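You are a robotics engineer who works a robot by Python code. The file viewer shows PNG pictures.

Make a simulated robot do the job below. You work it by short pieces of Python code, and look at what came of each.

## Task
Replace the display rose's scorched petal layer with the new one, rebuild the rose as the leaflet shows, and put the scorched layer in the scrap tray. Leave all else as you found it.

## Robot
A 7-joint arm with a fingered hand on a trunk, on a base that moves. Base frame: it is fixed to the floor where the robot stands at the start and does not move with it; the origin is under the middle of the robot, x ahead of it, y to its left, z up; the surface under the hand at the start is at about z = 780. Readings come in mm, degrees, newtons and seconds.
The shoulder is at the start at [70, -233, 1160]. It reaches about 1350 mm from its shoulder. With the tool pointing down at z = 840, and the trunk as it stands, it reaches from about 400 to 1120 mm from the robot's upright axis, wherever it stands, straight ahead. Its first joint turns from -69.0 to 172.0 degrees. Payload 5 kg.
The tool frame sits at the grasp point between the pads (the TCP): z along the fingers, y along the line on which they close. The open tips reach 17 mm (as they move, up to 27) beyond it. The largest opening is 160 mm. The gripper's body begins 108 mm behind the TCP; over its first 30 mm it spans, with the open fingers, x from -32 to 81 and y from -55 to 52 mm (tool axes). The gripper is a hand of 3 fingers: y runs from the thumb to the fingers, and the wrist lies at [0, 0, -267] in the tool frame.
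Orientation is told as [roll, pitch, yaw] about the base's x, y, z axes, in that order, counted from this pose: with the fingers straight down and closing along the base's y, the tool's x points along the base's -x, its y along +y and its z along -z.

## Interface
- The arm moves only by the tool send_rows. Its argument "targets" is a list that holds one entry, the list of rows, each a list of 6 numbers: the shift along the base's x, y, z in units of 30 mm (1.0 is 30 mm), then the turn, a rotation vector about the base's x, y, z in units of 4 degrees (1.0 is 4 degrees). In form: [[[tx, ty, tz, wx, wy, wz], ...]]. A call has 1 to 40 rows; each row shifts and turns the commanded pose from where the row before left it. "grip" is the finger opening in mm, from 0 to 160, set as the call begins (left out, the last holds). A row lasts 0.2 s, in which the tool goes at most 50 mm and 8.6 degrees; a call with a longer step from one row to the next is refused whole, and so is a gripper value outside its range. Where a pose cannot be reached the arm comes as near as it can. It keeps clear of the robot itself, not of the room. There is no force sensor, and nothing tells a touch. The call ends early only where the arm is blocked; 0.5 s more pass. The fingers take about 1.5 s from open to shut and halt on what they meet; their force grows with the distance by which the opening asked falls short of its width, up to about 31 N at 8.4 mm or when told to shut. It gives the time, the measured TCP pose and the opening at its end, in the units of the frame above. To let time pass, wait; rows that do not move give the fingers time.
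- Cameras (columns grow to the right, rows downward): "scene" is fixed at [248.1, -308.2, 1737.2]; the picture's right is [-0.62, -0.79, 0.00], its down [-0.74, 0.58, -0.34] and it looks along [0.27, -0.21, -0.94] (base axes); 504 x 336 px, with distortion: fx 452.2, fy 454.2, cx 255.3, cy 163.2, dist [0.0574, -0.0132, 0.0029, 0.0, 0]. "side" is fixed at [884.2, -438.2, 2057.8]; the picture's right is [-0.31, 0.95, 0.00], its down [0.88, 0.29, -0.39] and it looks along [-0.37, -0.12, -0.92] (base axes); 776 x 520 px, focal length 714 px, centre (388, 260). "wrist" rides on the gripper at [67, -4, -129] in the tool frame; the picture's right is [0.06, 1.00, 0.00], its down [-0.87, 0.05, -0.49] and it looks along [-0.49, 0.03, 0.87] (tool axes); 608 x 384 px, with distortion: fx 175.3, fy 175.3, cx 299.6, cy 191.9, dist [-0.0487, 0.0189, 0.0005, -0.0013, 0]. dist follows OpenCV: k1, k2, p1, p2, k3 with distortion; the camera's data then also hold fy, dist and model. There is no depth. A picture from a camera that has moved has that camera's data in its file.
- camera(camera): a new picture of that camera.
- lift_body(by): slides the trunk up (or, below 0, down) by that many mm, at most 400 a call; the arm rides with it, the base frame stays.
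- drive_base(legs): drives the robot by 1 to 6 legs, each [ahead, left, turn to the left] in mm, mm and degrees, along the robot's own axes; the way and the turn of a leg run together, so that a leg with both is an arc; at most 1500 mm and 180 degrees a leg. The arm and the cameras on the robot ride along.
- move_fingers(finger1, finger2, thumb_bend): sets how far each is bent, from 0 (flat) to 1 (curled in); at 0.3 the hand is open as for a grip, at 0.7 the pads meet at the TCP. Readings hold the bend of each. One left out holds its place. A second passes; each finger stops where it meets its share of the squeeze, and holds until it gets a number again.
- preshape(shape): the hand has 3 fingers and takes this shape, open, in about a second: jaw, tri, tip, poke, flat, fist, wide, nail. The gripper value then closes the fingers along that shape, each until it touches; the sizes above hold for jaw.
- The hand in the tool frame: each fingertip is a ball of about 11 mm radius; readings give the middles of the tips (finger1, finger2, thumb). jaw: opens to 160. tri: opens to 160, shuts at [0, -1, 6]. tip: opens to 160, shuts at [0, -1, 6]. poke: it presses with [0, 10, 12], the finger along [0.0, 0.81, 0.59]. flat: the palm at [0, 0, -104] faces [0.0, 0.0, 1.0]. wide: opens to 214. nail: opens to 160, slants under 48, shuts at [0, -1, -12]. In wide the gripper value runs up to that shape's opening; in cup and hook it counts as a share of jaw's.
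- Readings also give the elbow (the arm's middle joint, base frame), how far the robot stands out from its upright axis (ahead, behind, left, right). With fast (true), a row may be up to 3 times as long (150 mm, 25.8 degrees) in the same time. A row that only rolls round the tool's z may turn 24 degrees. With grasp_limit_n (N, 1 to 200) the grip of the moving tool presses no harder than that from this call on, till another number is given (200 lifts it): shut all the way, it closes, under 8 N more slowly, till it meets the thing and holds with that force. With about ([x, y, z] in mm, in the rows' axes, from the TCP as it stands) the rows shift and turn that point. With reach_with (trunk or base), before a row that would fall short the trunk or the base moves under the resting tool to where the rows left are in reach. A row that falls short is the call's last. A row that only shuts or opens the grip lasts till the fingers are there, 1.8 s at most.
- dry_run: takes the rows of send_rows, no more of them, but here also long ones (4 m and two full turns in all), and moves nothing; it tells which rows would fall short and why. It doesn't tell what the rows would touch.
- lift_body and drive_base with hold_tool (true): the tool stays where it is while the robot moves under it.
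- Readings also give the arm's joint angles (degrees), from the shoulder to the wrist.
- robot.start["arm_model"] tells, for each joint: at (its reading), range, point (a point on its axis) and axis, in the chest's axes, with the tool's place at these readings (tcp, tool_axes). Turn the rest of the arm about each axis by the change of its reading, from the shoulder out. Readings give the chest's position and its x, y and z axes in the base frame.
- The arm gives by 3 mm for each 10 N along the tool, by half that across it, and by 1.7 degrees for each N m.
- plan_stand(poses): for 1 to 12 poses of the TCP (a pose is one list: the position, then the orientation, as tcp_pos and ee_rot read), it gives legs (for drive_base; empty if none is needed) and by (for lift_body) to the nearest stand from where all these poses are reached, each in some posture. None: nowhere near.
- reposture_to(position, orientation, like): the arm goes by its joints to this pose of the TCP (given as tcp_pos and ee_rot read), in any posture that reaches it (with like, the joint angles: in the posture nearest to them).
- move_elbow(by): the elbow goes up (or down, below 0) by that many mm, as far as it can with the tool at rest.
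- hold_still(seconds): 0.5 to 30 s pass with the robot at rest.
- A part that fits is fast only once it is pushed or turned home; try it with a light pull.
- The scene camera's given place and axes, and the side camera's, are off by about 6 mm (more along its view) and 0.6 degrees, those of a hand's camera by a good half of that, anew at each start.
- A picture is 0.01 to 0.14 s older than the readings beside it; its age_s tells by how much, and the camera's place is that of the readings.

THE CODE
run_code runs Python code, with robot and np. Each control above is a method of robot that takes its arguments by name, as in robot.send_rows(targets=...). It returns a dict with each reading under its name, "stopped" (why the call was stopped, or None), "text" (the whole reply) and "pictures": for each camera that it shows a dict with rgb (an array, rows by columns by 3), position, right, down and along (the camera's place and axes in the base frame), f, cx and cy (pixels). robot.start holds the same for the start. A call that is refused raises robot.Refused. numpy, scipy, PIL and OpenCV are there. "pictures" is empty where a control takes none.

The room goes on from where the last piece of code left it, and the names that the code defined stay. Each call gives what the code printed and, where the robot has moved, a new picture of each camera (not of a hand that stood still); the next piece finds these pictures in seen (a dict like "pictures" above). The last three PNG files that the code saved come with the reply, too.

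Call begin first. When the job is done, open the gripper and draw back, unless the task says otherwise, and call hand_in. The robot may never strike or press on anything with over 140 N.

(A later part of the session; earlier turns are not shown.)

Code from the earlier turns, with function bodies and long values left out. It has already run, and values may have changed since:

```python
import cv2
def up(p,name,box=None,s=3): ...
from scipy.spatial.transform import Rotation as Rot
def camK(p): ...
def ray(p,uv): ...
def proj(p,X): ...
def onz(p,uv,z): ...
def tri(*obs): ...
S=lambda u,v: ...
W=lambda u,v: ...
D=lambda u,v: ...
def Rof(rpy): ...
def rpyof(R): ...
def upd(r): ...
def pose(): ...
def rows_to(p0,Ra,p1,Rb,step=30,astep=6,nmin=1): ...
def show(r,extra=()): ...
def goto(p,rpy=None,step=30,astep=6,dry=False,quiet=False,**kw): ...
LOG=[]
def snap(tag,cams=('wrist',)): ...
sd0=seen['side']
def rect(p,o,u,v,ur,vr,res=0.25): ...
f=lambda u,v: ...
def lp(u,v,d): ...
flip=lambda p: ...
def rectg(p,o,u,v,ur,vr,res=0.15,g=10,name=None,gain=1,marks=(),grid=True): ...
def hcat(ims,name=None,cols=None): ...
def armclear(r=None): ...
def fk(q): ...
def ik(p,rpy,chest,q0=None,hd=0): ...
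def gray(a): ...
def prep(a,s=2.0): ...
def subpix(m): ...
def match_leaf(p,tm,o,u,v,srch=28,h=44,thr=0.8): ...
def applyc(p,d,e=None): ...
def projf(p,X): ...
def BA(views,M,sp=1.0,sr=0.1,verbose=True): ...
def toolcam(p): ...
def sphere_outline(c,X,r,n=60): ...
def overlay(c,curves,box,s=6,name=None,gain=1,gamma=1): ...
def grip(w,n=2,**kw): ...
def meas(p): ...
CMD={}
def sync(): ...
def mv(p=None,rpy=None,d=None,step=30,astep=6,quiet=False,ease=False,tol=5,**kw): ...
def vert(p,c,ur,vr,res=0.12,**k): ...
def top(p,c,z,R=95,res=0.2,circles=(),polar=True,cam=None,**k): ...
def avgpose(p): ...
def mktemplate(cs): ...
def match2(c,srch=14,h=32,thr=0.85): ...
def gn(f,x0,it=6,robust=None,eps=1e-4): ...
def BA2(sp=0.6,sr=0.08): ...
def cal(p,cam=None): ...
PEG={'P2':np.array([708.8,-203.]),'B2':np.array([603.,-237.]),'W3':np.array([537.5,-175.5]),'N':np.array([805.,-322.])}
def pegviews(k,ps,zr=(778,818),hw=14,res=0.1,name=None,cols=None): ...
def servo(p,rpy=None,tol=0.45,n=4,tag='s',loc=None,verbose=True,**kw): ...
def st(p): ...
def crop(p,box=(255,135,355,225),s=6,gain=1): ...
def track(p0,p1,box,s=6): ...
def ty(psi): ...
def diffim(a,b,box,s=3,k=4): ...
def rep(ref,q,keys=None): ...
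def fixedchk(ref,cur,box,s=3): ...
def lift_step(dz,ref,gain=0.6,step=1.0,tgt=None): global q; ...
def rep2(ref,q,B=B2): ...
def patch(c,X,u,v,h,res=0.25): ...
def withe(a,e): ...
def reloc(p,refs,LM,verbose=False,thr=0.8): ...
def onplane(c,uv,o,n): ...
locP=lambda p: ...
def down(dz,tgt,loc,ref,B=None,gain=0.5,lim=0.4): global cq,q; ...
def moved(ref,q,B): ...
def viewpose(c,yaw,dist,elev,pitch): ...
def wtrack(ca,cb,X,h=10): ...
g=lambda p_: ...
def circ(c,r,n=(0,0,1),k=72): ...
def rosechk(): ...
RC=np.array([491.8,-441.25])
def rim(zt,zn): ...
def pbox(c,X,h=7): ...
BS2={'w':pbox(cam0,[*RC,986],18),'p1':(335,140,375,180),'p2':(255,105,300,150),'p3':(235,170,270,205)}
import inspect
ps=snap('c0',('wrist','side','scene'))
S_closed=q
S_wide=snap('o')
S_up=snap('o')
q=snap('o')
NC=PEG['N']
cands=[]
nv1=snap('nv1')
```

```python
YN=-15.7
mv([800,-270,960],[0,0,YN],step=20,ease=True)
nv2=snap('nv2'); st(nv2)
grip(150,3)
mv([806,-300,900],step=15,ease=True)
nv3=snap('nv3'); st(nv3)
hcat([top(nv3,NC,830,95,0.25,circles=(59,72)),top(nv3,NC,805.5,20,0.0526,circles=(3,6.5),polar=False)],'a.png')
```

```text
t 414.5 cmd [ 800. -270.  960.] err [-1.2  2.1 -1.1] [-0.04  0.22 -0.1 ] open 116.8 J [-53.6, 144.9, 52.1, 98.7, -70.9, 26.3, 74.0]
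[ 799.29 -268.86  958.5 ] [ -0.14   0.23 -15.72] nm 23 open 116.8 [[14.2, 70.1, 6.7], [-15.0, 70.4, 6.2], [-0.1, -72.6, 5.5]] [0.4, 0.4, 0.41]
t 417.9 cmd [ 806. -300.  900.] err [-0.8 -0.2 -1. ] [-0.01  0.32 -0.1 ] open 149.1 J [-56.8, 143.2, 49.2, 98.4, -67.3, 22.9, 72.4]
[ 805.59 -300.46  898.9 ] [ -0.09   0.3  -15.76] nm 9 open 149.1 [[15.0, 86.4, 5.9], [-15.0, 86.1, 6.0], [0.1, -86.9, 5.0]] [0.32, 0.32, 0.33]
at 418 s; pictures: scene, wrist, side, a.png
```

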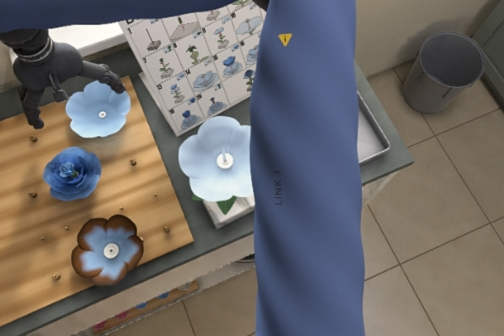

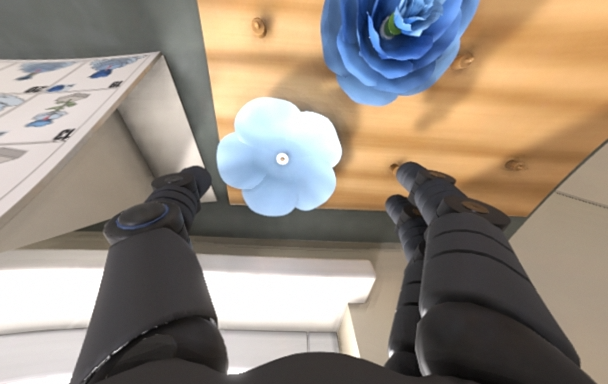

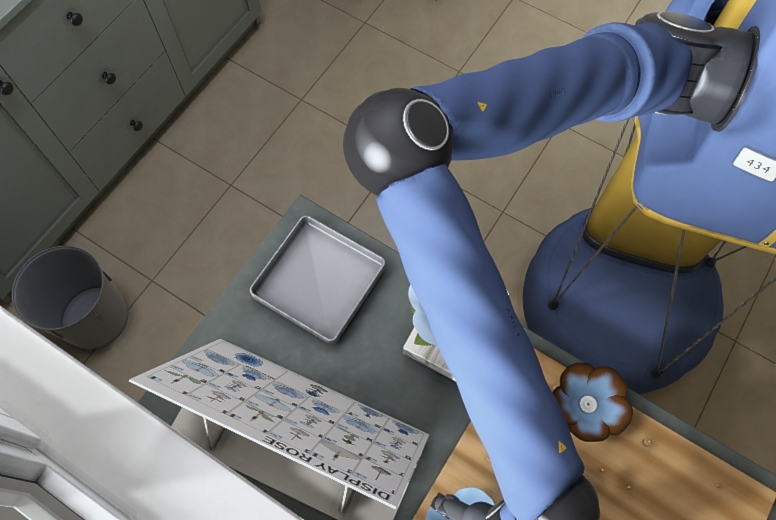

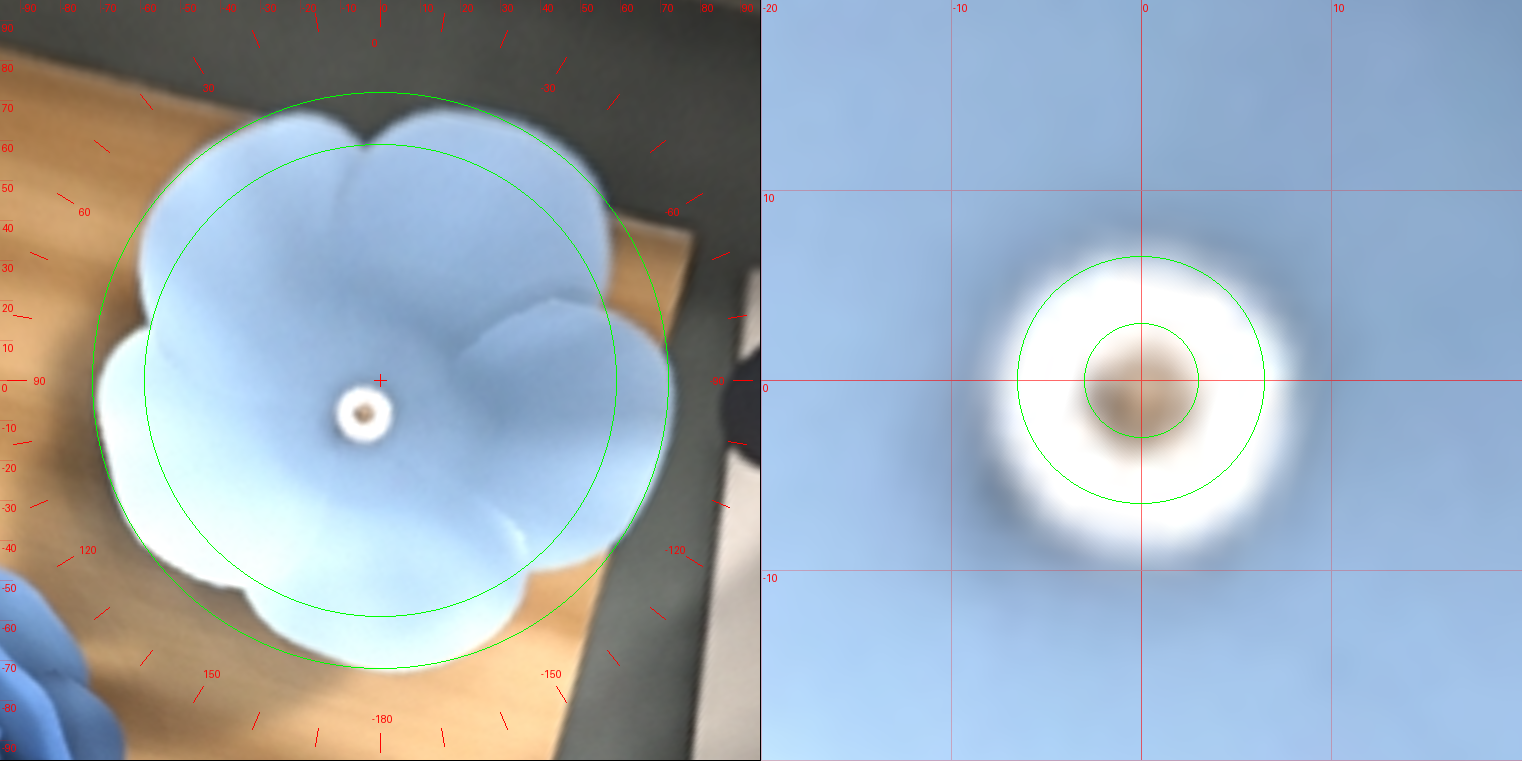

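```python
def blob(c,ctr,z,R=12,res=0.1,ch=0,frac=0.5):
    """centre of a white disc on the plane z (red channel against the blue petal); returns centre, radius, rms"""
    a=rect(c,np.array([ctr[0],ctr[1],z],float),np.array([1.,0,0]),np.array([0,1.,0]),(-R,R),(-R,R),res).astype(float)[...,ch]
    from scipy.ndimage import map_coordinates
    c0=np.array([0.,0.])
    for it in range(3):
        P=[]
        rr=np.arange(0.4*R,0.92*R,0.05)
        for t in np.radians(np.arange(0,360,10)):
            x=c0[0]+rr*np.cos(t);y=c0[1]+rr*np.sin(t)
            v=map_coordinates(a,[(R-y)/res,(x+R)/res],order=1,mode='nearest')
            k0=np.argmax(v[:len(v)//2]); th=frac*v[k0]+(1-frac)*np.median(v[-15:])
            k=np.where((v<th)&(np.arange(len(v))>k0))[0]
            if len(k): P.append([x[k[0]],y[k[0]]])
        P=np.array(P); s=np.linalg.lstsq(np.c_[2*P,np.ones(len(P))],(P**2).sum(1),rcond=None)[0]
        c0=s[:2]; r=np.sqrt(s[2]+c0@c0)
    return np.array(ctr[:2])+c0,r,np.std(np.linalg.norm(P-c0,axis=1))
for p in (nv1,nv2,nv3): print(blob(cal(p),NC,805.5))
NC=np.array([806.8,-324.6])
GN=NC-6.0*ty(YN)[:2]; print(GN)
grip(156,2)
q=servo([GN[0],GN[1],862],[0,0,YN],tol=0.7,n=2,step=10,ease=True)
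cq=cal(q); b=blob(cq,NC,805.5); print(b, 'rel',b[0]-cq['T'][:2])
up(q,'a.png',(150,60,470,300),4)
```

```text
(array([ 806.76, -324.58]), np.float64(7.876851887912358), np.float64(0.08529087559319831))
(array([ 806.34, -325.16]), np.float64(8.005246266992414), np.float64(0.13135471105468788))
(array([ 806.63, -324.77]), np.float64(7.656297463786544), np.float64(0.10657092493415782))
[ 805.18 -330.38]
  at [ 805.63 -300.27  899.15] [ -0.09   0.24 -15.75] e [ -0.45 -30.11 -37.15] nm 9
  at [ 804.23 -328.14  860.22] [ -0.24  -0.08 -15.7 ] e [ 0.94 -2.23  1.78] nm 3
  at [ 805.65 -332.22  861.9 ] [  0.18  -0.21 -15.67] e [-0.47  1.84  0.1 ] nm 3
(array([ 807.05, -324.83]), np.float64(7.8399086932864), np.float64(0.12644416752521004)) rel [1.4  7.39]
at 422 s; pictures: scene, wrist, side, a.png
```

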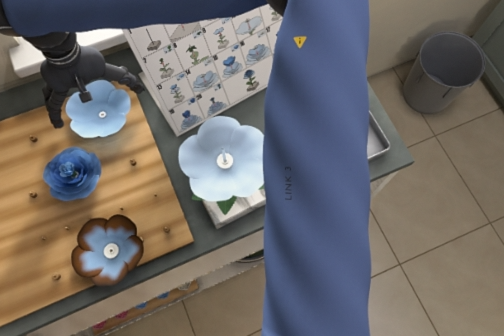

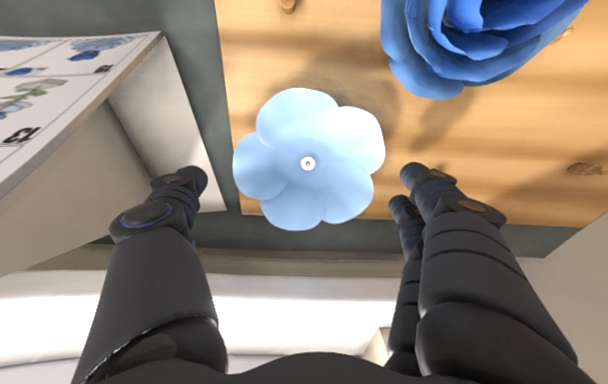

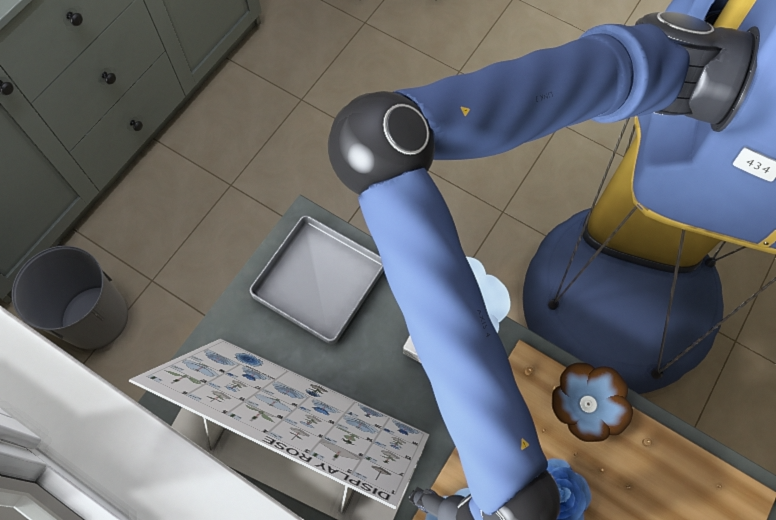

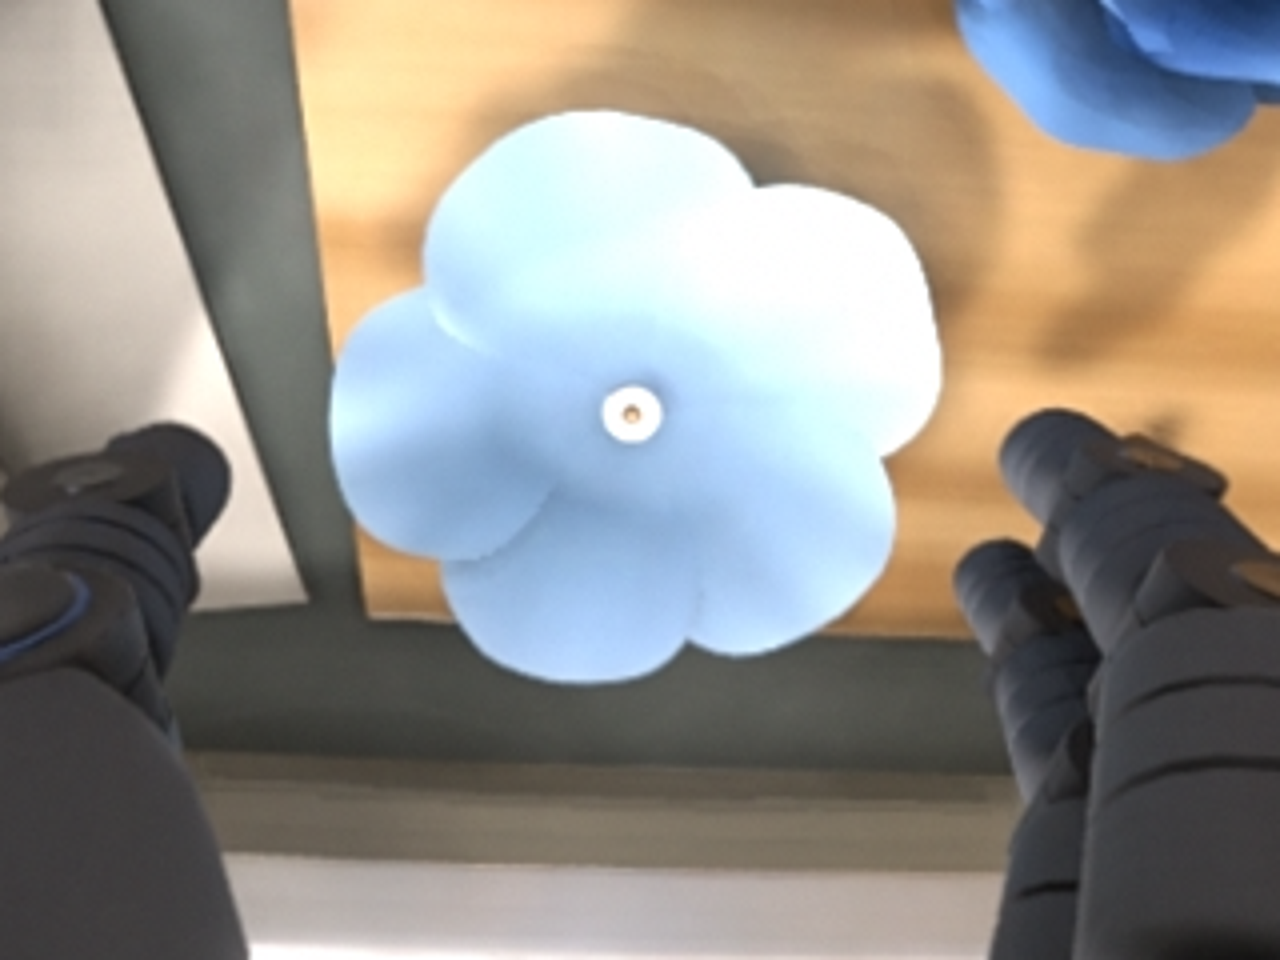

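```python
def locN(p):
    c=dict(cal(p)); b=blob(c,NC,805.5); d=np.r_[NC-b[0],0]
    c['T']=c['T']+d; c['position']=c['position']+d; return c
cq=locN(q); e=GN-cq['T'][:2]
mv(d=[e[0],e[1],833.5-cq['T'][2]],step=6,ease=True,quiet=True)
q=servo([GN[0],GN[1],833],None,tol=0.45,n=4,loc=locN,step=1.0)
cq=locN(q)
up(q,'a.png',(150,60,470,300),4)
hcat([top(q,NC,830,95,0.25,circles=(59,72))],'b.png')
```

```text
at [ 805.2  -330.62  835.09] [  0.04  -0.11 -15.72] e [-0.02  0.24 -2.09] nm 0
  at [ 805.86 -330.17  832.41] [  0.06  -0.05 -15.72] e [-0.68 -0.2   0.59] nm 0
  at [ 805.83 -330.25  832.61] [  0.07  -0.06 -15.72] e [-0.65 -0.12  0.39] nm 0
  at [ 803.93 -331.03  833.49] [  0.1   -0.09 -15.7 ] e [ 1.24  0.65 -0.49] nm 0
  at [ 805.83 -330.14  832.43] [  0.08  -0.09 -15.73] e [-0.66 -0.23  0.57] nm 0
at 427 s; pictures: scene, wrist, side, a.png, b.png
```

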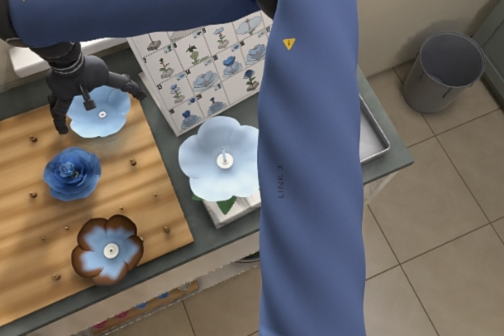

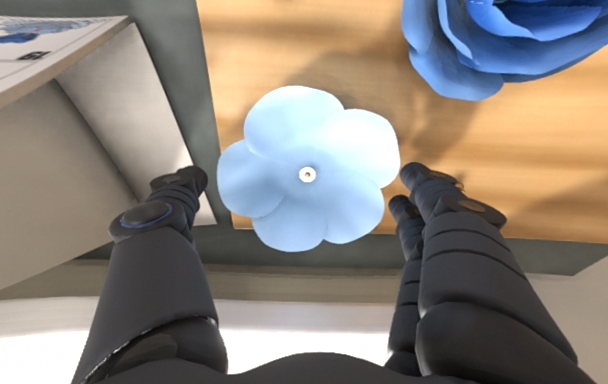

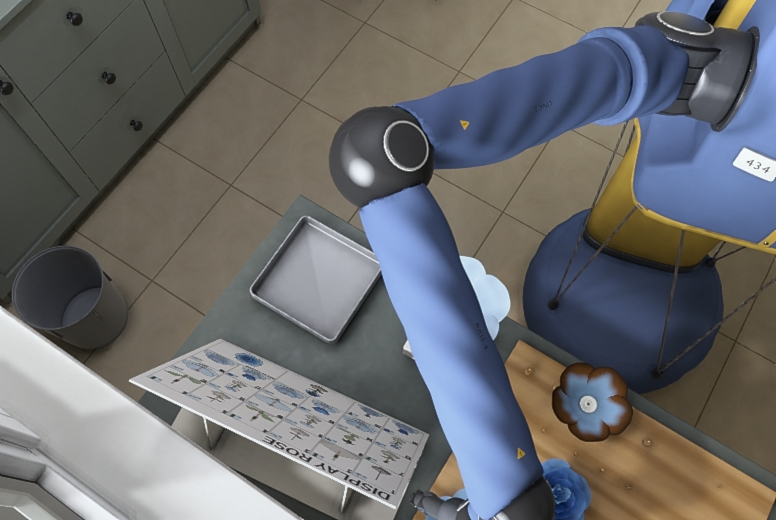

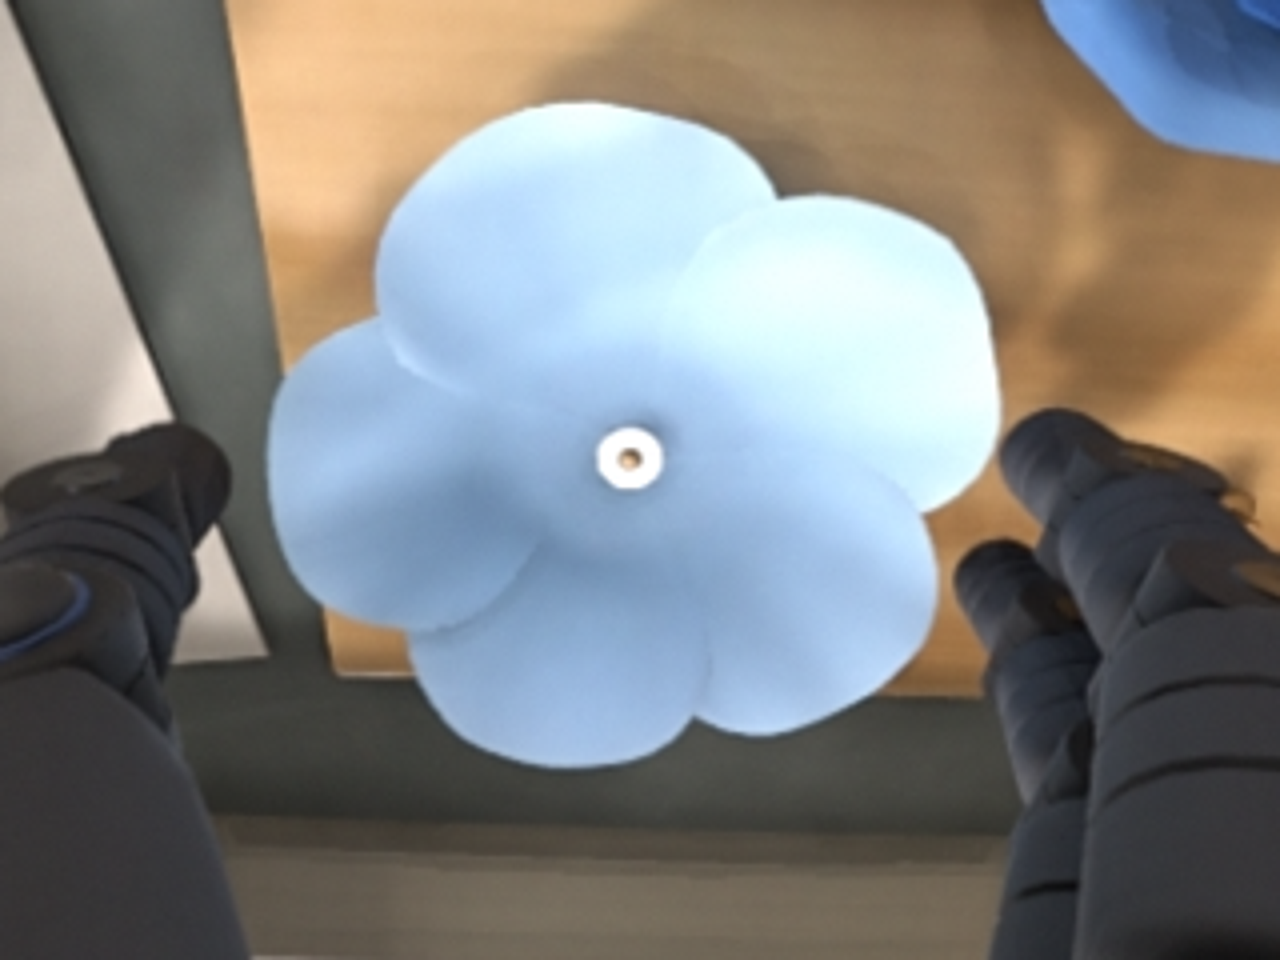

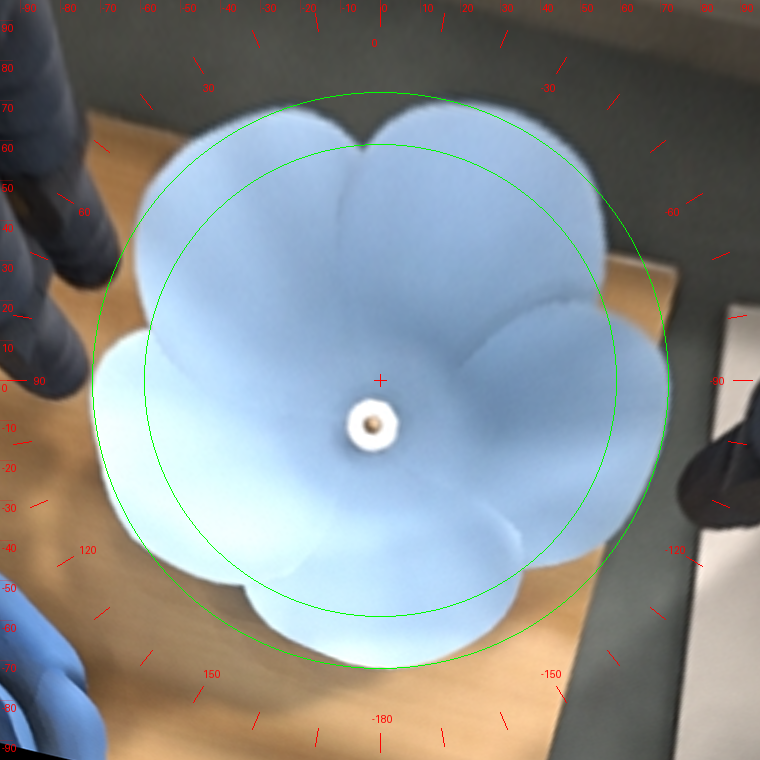

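```python
N0=q
BN={'e':(296,163,320,187),'A':(237,131,254,148),'B':(336,102,353,119),'C':(315,231,332,248),'D':(244,209,261,226)}
for w in (146,140,136,132):
    grip(w,3,grasp_limit_n=7); q=snap('nc'); st(q); rep2(N0,q,BN)
up(q,'a.png',(150,60,470,300),4)
```

```text
[ 805.35 -329.16  832.44] [  0.08  -0.1  -15.72] nm 0 open 144.2 [[14.9, 83.1, 6.5], [-15.2, 82.3, 5.7], [-0.2, -83.9, 5.5]] [0.34, 0.34, 0.34]
{'e': [-0.03, -0.02, 1.0], 'A': [0.01, -0.01, 1.0], 'B': [-0.05, 0.04, 1.0], 'C': [-0.07, -0.07, 1.0], 'D': [-0.02, 0.0, 1.0]}
[ 805.35 -329.11  832.44] [  0.08  -0.1  -15.72] nm 0 open 138.3 [[14.5, 78.8, 6.8], [-16.0, 77.6, 6.6], [0.1, -80.6, 6.4]] [0.36, 0.36, 0.36]
{'e': [-0.04, -0.02, 0.99], 'A': [0.04, 0.07, 0.99], 'B': [0.05, -0.1, 1.0], 'C': [-0.06, -0.04, 1.0], 'D': [-0.01, 0.01, 1.0]}
[ 805.35 -329.11  832.44] [  0.08  -0.1  -15.72] nm 0 open 135.8 [[14.5, 78.8, 6.8], [-14.8, 78.0, 5.9], [-0.1, -79.7, 4.8]] [0.36, 0.36, 0.36]
{'e': [-0.03, -0.02, 1.0], 'A': [0.05, 0.08, 0.99], 'B': [0.0, -0.02, 1.0], 'C': [-0.05, -0.06, 1.0], 'D': [-0.02, 0.01, 1.0]}
[ 805.35 -329.22  832.44] [  0.07  -0.1  -15.72] nm 0 open 130.2 [[15.4, 74.1, 6.9], [-14.9, 75.5, 7.1], [0.2, -74.8, 4.9]] [0.38, 0.38, 0.38]
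{'e': [1.12, 0.32, 0.98], 'A': [1.86, 0.72, 0.95], 'B': [2.36, 0.27, 1.0], 'C': [1.6, 0.06, 1.0], 'D': [1.24, 0.94, 0.99]}
at 431 s; pictures: scene, wrist, side, a.png
```

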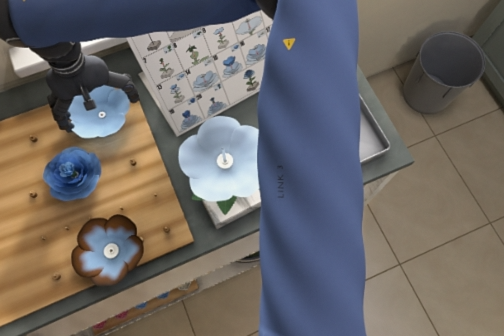

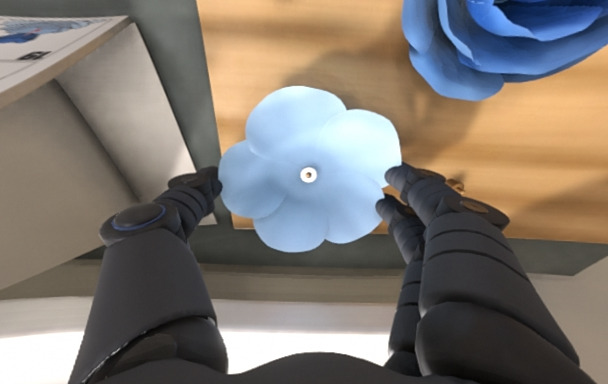

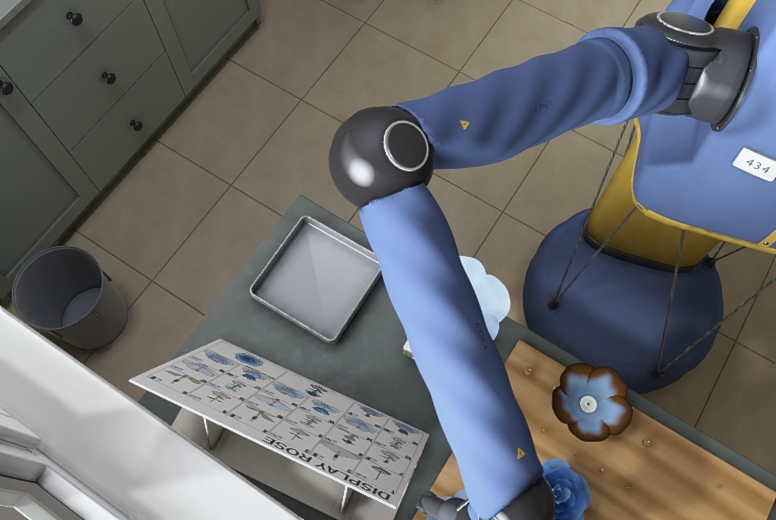

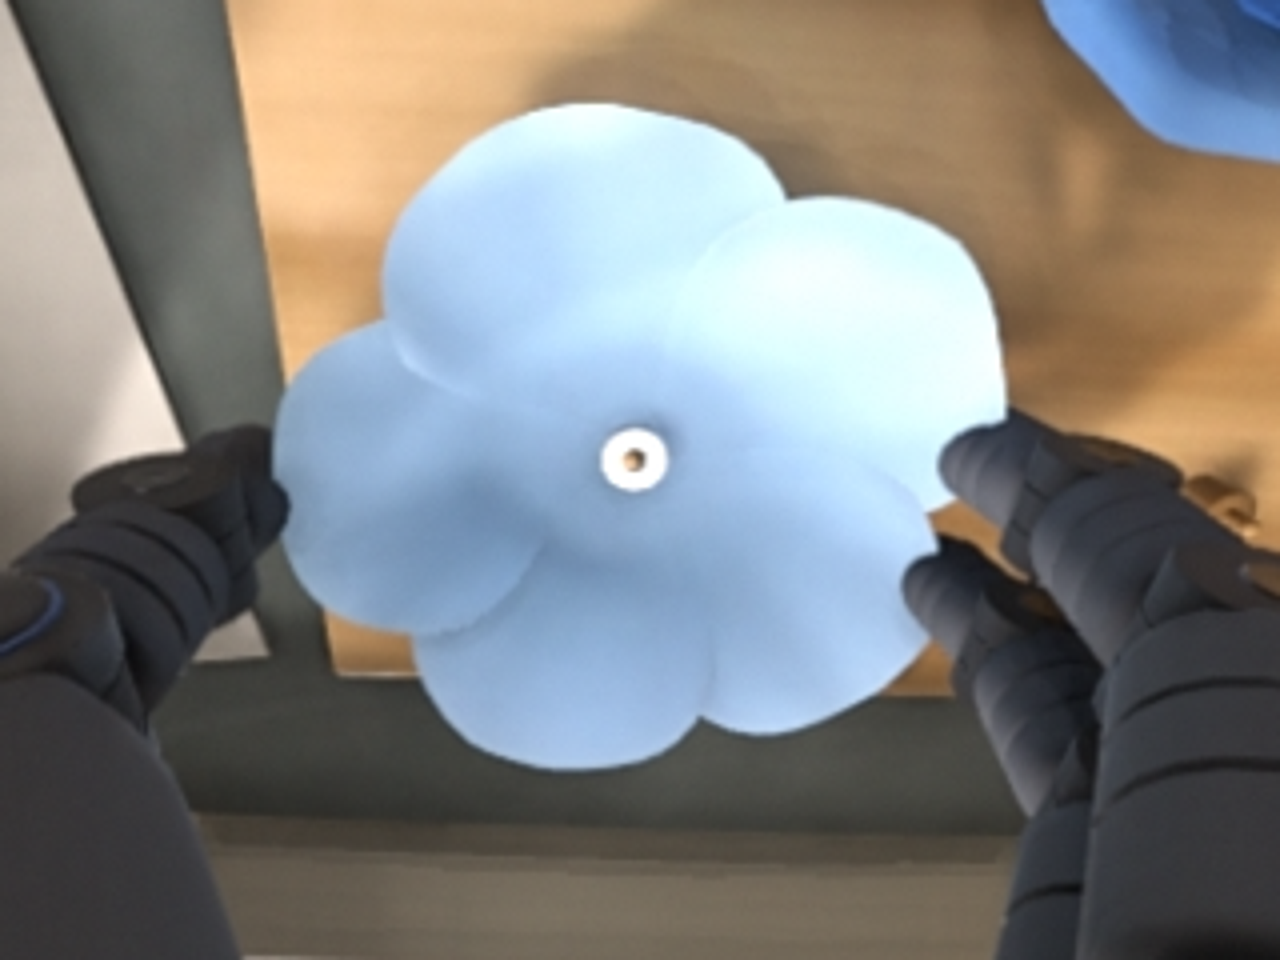

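```python
mv(d=-0.7*ty(YN),step=0.7,quiet=True,tol=9); q=snap('nc'); st(q); rep2(N0,q,BN)
grip(128,3); q=snap('nc'); st(q); rep2(N0,q,BN)
grip(0,5,grasp_limit_n=7); q=snap('nc'); st(q); rep2(N0,q,BN)
N1=q
up(q,'a.png',(150,60,470,300),4)
```

```text
Traceback (most recent call last):
  File "code87", line 1, in <module>
    mv(d=-0.7*ty(YN),step=0.7,quiet=True,tol=9); q=snap('nc'); st(q); rep2(N0,q,BN)
    ~~^^^^^^^^^^^^^^^^^^^^^^^^^^^^^^^^^^^^^^^^^
  File "code19", line 6, in mv
    p1=p0+np.array(d,float) if d is not None else (p0 if p is None else np.array(p,float))
       ~~^~~~~~~~~~~~~~~~~~
ValueError: operands could not be broadcast together with shapes (3,) (2,)
at 431 s; pictures: none, as the robot has not moved
```

```python
mv(d=np.r_[-0.7*ty(YN),0],step=0.7,quiet=True,tol=9); q=snap('nc'); st(q); rep2(N0,q,BN)
grip(128,3); q=snap('nc'); st(q); rep2(N0,q,BN)
grip(0,5,grasp_limit_n=7); q=snap('nc'); st(q); rep2(N0,q,BN)
N1=q
up(q,'a.png',(150,60,470,300),4)
```

```text
[ 805.5  -329.26  832.74] [  0.09  -0.1  -15.72] nm 0 open 129.9 [[14.7, 76.2, 5.9], [-14.9, 75.5, 7.1], [0.3, -76.0, 5.3]] [0.37, 0.38, 0.38]
{'e': [0.33, 1.04, 0.96], 'A': [1.01, 1.15, 0.96], 'B': [1.31, 0.17, 1.0], 'C': [1.54, 1.16, 1.0], 'D': [0.37, 1.72, 0.96]}
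[ 805.5  -329.31  832.74] [  0.09  -0.1  -15.72] nm 0 open 127.2 [[15.1, 74.8, 6.7], [-14.6, 73.7, 6.5], [-0.1, -73.6, 5.4]] [0.38, 0.38, 0.39]
{'e': [0.25, 1.46, 0.94], 'A': [0.8, 1.56, 0.91], 'B': [1.12, 0.15, 1.0], 'C': [1.83, 1.59, 1.0], 'D': [0.23, 2.06, 0.92]}
[ 805.5  -329.31  832.74] [  0.09  -0.1  -15.72] nm 0 open 127.6 [[14.7, 74.3, 7.2], [-14.6, 73.7, 6.5], [-0.1, -73.6, 5.4]] [0.38, 0.38, 0.39]
{'e': [0.24, 1.53, 0.95], 'A': [0.84, 1.57, 0.88], 'B': [1.15, 0.18, 1.0], 'C': [1.82, 1.69, 1.0], 'D': [0.22, 2.03, 0.92]}
at 434 s; pictures: scene, wrist, side, a.png
```

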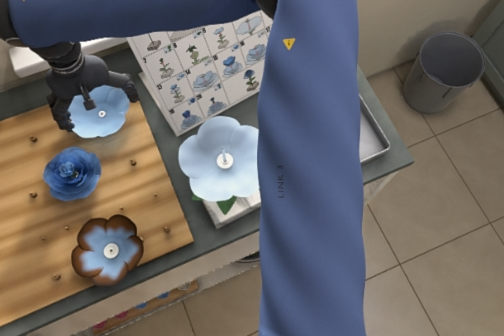

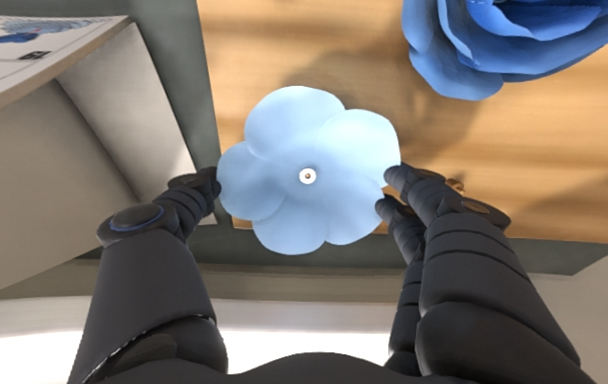

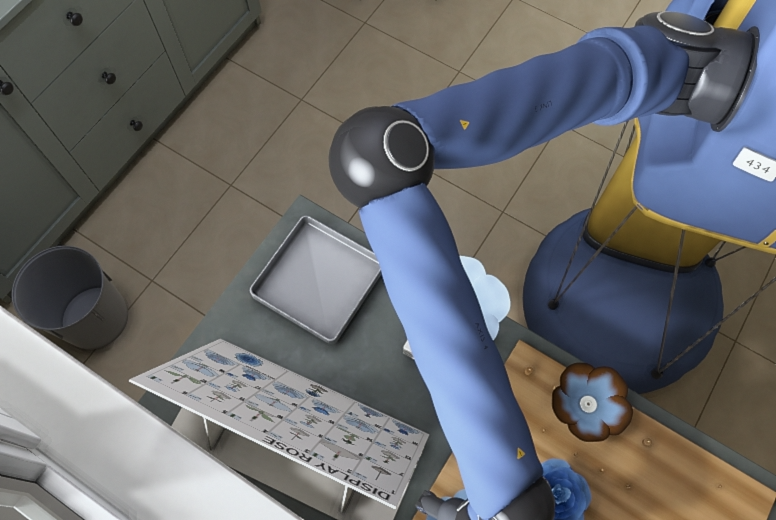

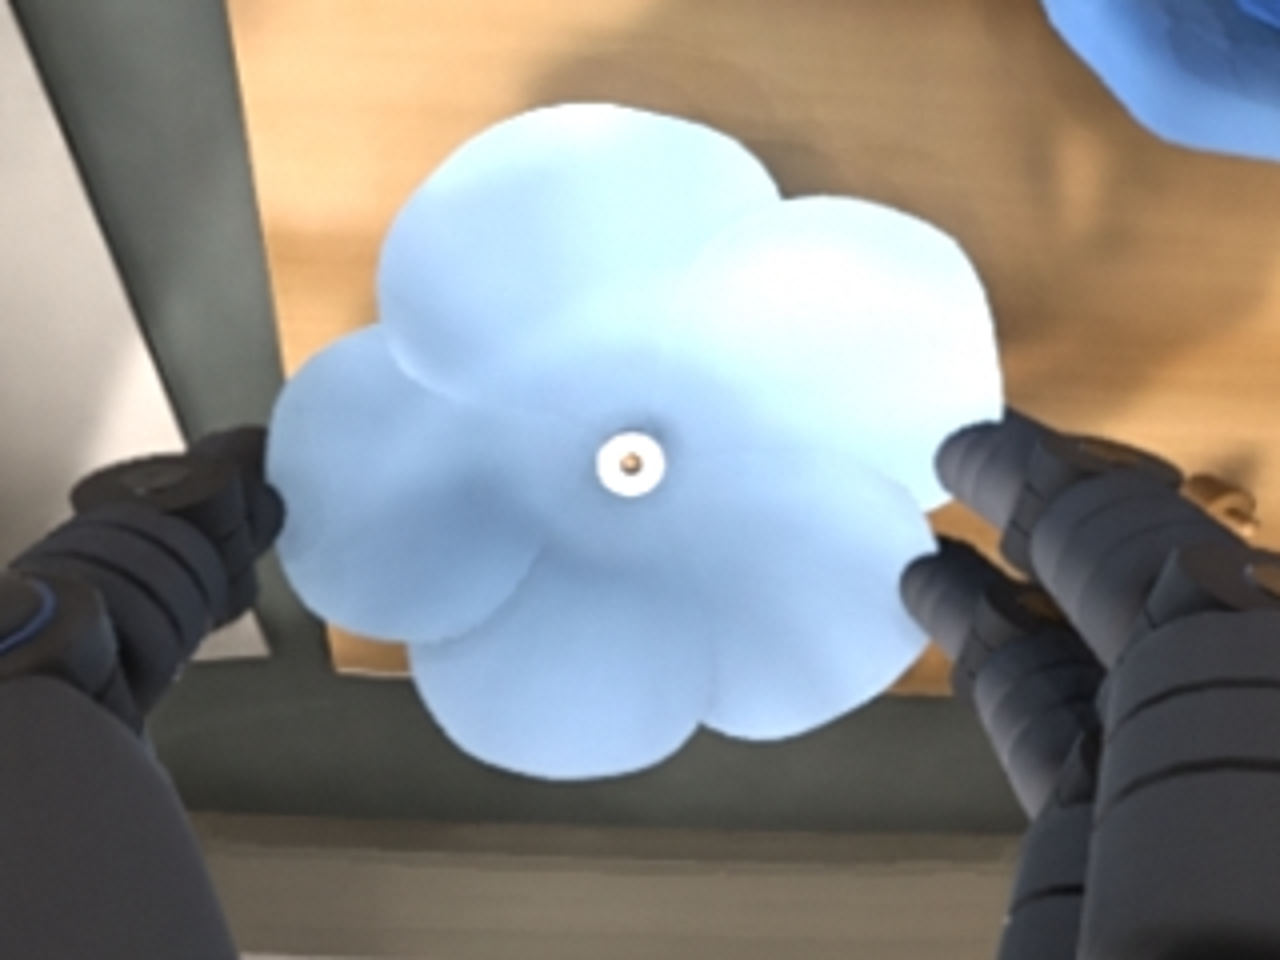

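```python
BN={'e':(296,164,320,188),'A':(237,132,254,149),'B':(336,102,353,119),'C':(316,232,333,249),'D':(244,211,261,228)}
for dz in (2,2,3,4,8):
    mv(d=[0,0,dz],step=1.0 if dz<4 else 2,quiet=True,tol=9); q=snap('nl'); st(q); rep2(N1,q,BN)
N2=q
up(q,'a.png',(150,60,470,300),4)
```

```text
[ 806.02 -329.85  834.47] [  0.05  -0.07 -15.66] nm 0 open 127.6 [[14.7, 74.3, 7.2], [-14.6, 73.7, 6.5], [-0.1, -73.6, 5.4]] [0.38, 0.38, 0.39]
{'e': [-0.12, 0.14, 0.96], 'A': [0.2, -0.28, 0.95], 'B': [-0.21, 0.14, 1.0], 'C': [0.13, 0.34, 1.0], 'D': [-0.24, -0.15, 0.97]}
[ 804.89 -330.56  837.36] [  0.03  -0.06 -15.72] nm 1 open 127.2 [[14.7, 74.3, 7.2], [-14.6, 73.7, 6.5], [-0.4, -73.0, 5.1]] [0.38, 0.38, 0.39]
{'e': [0.13, -0.06, 0.93], 'A': [0.49, -0.53, 0.82], 'B': [0.49, 0.2, 1.0], 'C': [0.17, 0.06, 1.0], 'D': [0.16, -0.3, 0.96]}
[ 805.84 -330.62  840.79] [  0.02  -0.1  -15.71] nm 1 open 126.7 [[14.8, 74.4, 5.9], [-14.6, 73.7, 6.5], [-0.4, -73.0, 5.1]] [0.38, 0.38, 0.39]
{'e': [0.31, -0.09, 0.94], 'A': None, 'B': [0.76, 0.1, 1.0], 'C': [0.17, -0.01, 1.0], 'D': [0.22, 0.09, 0.92]}
[ 804.77 -329.48  843.48] [  0.07  -0.08 -15.73] nm 1 open 126.7 [[14.8, 74.4, 5.9], [-14.6, 73.7, 6.5], [-0.4, -73.0, 5.1]] [0.38, 0.38, 0.39]
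{'e': [0.32, -0.1, 0.93], 'A': None, 'B': [0.8, 0.18, 1.0], 'C': [0.2, 0.01, 1.0], 'D': [0.26, 0.25, 0.95]}
[ 805.86 -329.24  852.23] [  0.14  -0.09 -15.71] nm 2 open 126.7 [[14.8, 74.4, 5.9], [-14.6, 73.7, 6.5], [-0.4, -73.0, 5.1]] [0.38, 0.38, 0.39]
{'e': [0.32, -0.07, 0.95], 'A': None, 'B': [0.85, 0.03, 1.0], 'C': [0.19, 0.01, 1.0], 'D': [0.27, -0.08, 0.99]}
at 439 s; pictures: scene, wrist, side, a.png
```

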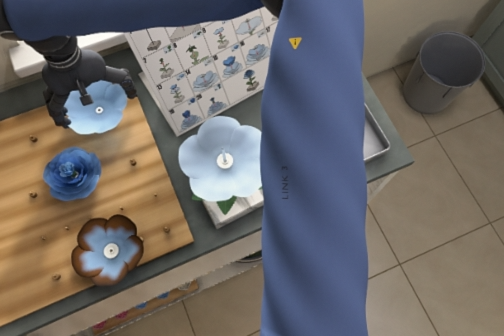

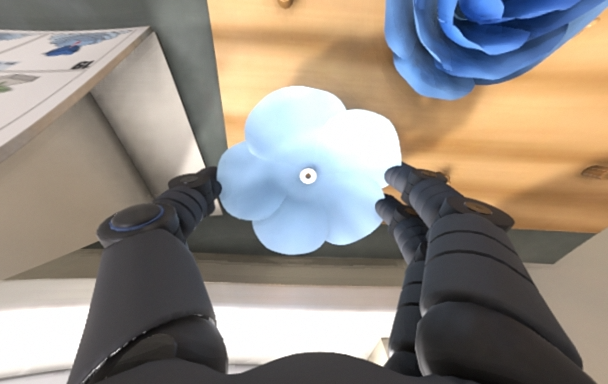

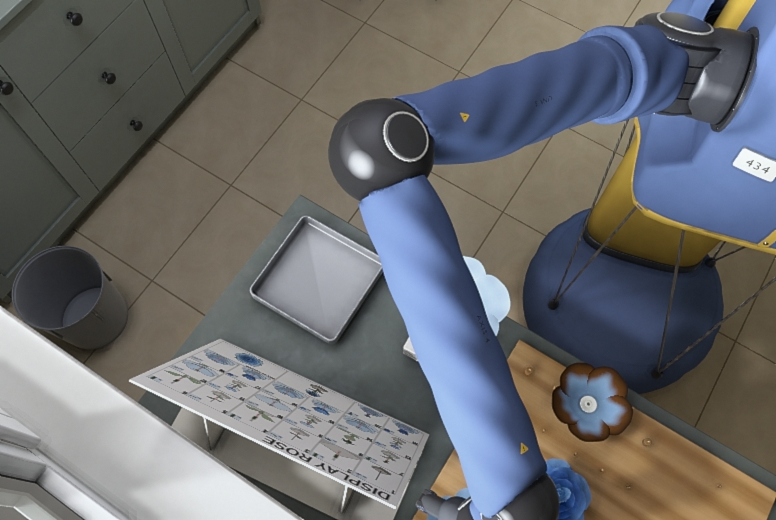

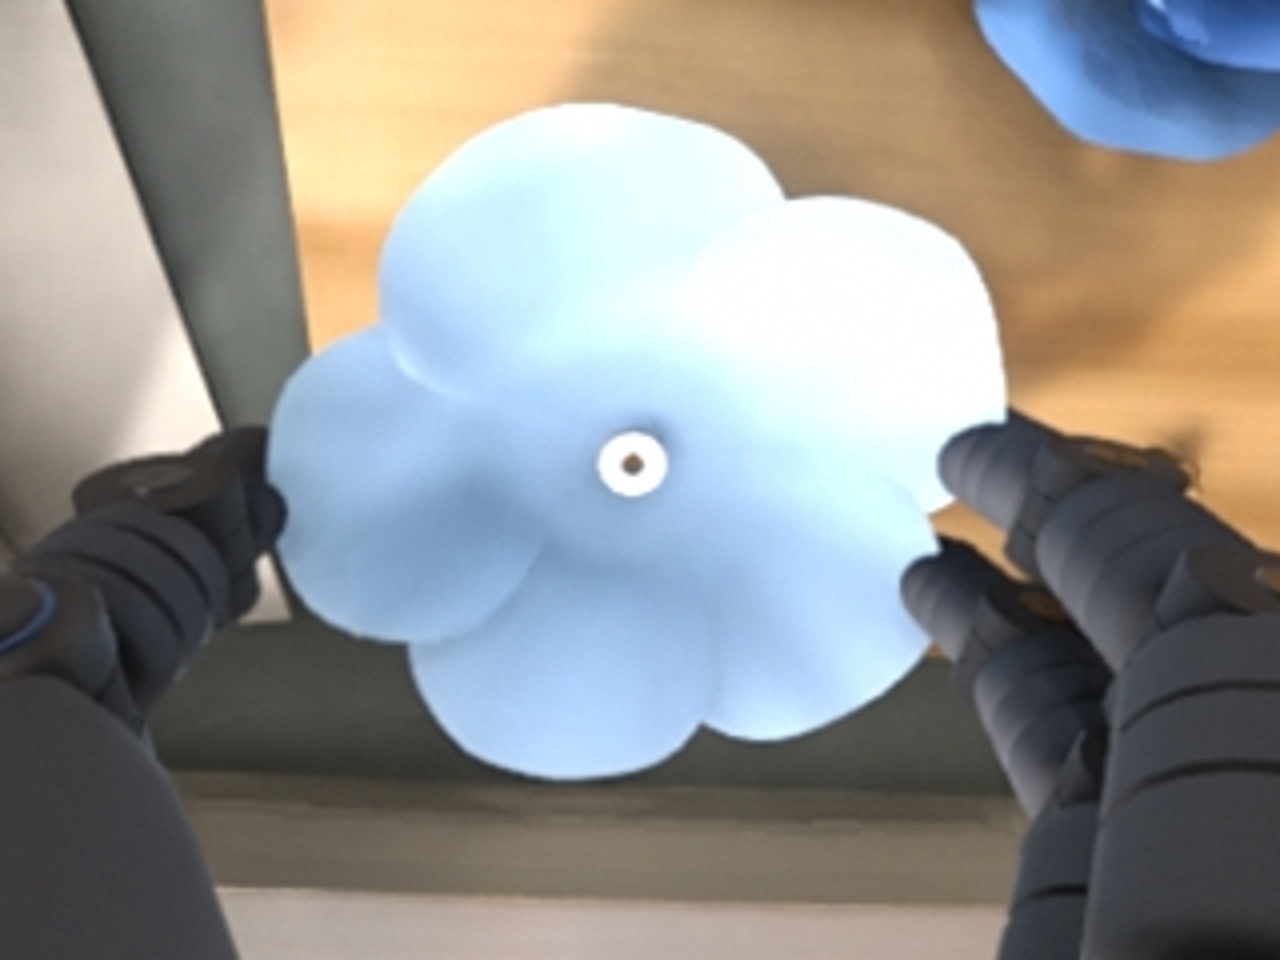

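```python
from scipy.ndimage import map_coordinates
from scipy.optimize import least_squares
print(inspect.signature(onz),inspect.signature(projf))
def edge_at(img,p,n,L=4,minc=50):
    s=np.arange(-L,L+.01,0.1); v=map_coordinates(img,[p[1]+s*n[1],p[0]+s*n[0]],order=3)
    a,b=v[:8].mean(),v[-8:].mean()
    if a-b<minc or v[:8].std()>8 or v[-8:].std()>8: return None
    k=np.where(v<(a+b)/2)[0][0]; return s[k-1]+0.1*(v[k-1]-(a+b)/2)/(v[k-1]-v[k])
def lin(p,ch=2): return p['rgb'][...,ch].astype(float)
m=((N0['rgb'][...,2]>170)&(N0['rgb'][...,2].astype(int)>=N0['rgb'][...,0].astype(int)-6)).astype(np.uint8)
m[:80]=0;m[256:]=0;m[:,:214]=0;m[:,402:]=0
cs=max(cv2.findContours(m,cv2.RETR_EXTERNAL,cv2.CHAIN_APPROX_NONE)[0],key=len)[:,0,:].astype(float)
from scipy.ndimage import gaussian_filter1d
sm=gaussian_filter1d(cs,3,axis=0,mode='wrap'); tg=np.roll(sm,-1,0)-np.roll(sm,1,0); tg/=np.linalg.norm(tg,axis=1)[:,None]; nn=np.c_[-tg[:,1],tg[:,0]]
if ((sm-sm.mean(0))*nn).sum(1).mean()<0: nn=-nn
tc0=toolcam(N0)
def ray_tool(uv,z):
    return np.array([onz(tc0,u,z) for u in uv])
E0=blob(tc0,(-0.0,5.5),27.0); print('eyelet tool N0',E0)
RIM=[];RN=[];RU=[]
for p_,n_ in list(zip(sm,nn))[::4]:
    s=edge_at(lin(N0),p_,n_)
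    if s is None: continue
    u=p_+s*n_; z=0
    for it in range(4):
        X=np.array(onz(tc0,u,z)); r=np.linalg.norm(X[:2]-E0[0]); z=32.5-(28+(r-59)*6/13)
    RIM.append(X);RN.append(n_);RU.append(u)
RIM=np.array(RIM);RN=np.array(RN);RU=np.array(RU); EY0=np.r_[E0[0],27.0]; print(len(RIM))
def Npose(p,x0=np.zeros(6),verbose=True):
    x=x0.copy(); img=lin(p)
    tf=lambda x,X:(X-EY0)@Rot.from_rotvec(np.radians(x[3:])).as_matrix().T+EY0+x[:3]
    for it in range(3):
        U=projf(tc0,tf(x,RIM)); ss=[edge_at(img,u,n) for u,n in zip(U,RN)]
        ok=np.array([s is not None for s in ss]); Ut=U[ok]+np.array([s for s in ss if s is not None])[:,None]*RN[ok]
        ey=tf(x,EY0[None])[0]; b=blob(tc0,ey[:2],ey[2]); eu=projf(tc0,np.r_[b[0],ey[2]][None])[0]
        f=lambda x:np.r_[((projf(tc0,tf(x,RIM[ok]))-Ut)*RN[ok]).sum(1),3*(projf(tc0,tf(x,EY0[None]))[0]-eu)]
        r=least_squares(f,x,loss='soft_l1',f_scale=0.2); x=r.x
    hb=tf(x,(EY0+[0,0,5.5])[None])[0]
    if verbose: print('  N in hand',x.round(2),'n',ok.sum(),'rms',np.sqrt(np.mean(r.fun**2)).round(2),'hub bottom(tool)',hb.round(2))
    return x,hb
Npose(N0);Npose(N1);xN,HBN=Npose(N2)
```

```text
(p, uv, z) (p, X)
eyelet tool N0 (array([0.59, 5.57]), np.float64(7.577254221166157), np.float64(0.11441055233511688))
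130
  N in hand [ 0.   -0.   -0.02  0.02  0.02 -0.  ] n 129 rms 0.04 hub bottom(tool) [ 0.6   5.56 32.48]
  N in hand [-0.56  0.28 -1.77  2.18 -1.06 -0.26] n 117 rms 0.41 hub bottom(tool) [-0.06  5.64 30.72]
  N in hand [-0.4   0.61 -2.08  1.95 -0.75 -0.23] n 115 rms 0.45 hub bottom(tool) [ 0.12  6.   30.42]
at 439 s; pictures: none, as the robot has not moved
```

```python
tags=[(i,p['tag']) for i,p in enumerate(LOG) if p['cam']=='wrist' and p['tag'] in ('l1v','ov1','ov2','ovS','w13','w12','w14','rod1','rod2')]; print(tags)
L=lambda i:LOG[i]
hcat([top(L(12),RC,982,105,0.28,circles=(72,88)),top(L(240),RC,982,105,0.28,circles=(72,88))],'a.png')
hcat([top(sd0,RC,982,105,0.28,circles=(72,88),cam='side'),top(ps['side'],RC,982,105,0.28,circles=(72,88))],'b.png')
hcat([top(L(12),RC,1005,105,0.28,circles=(59,72)),top(L(162),RC,1005,105,0.28,circles=(59,72))],'c.png')
```

```text
[(11, 'w12'), (12, 'w13'), (13, 'w14'), (98, 'ov1'), (131, 'rod1'), (132, 'rod2'), (162, 'ovS'), (207, 'ov2'), (240, 'l1v')]
at 439 s; pictures: a.png, b.png, c.png
```

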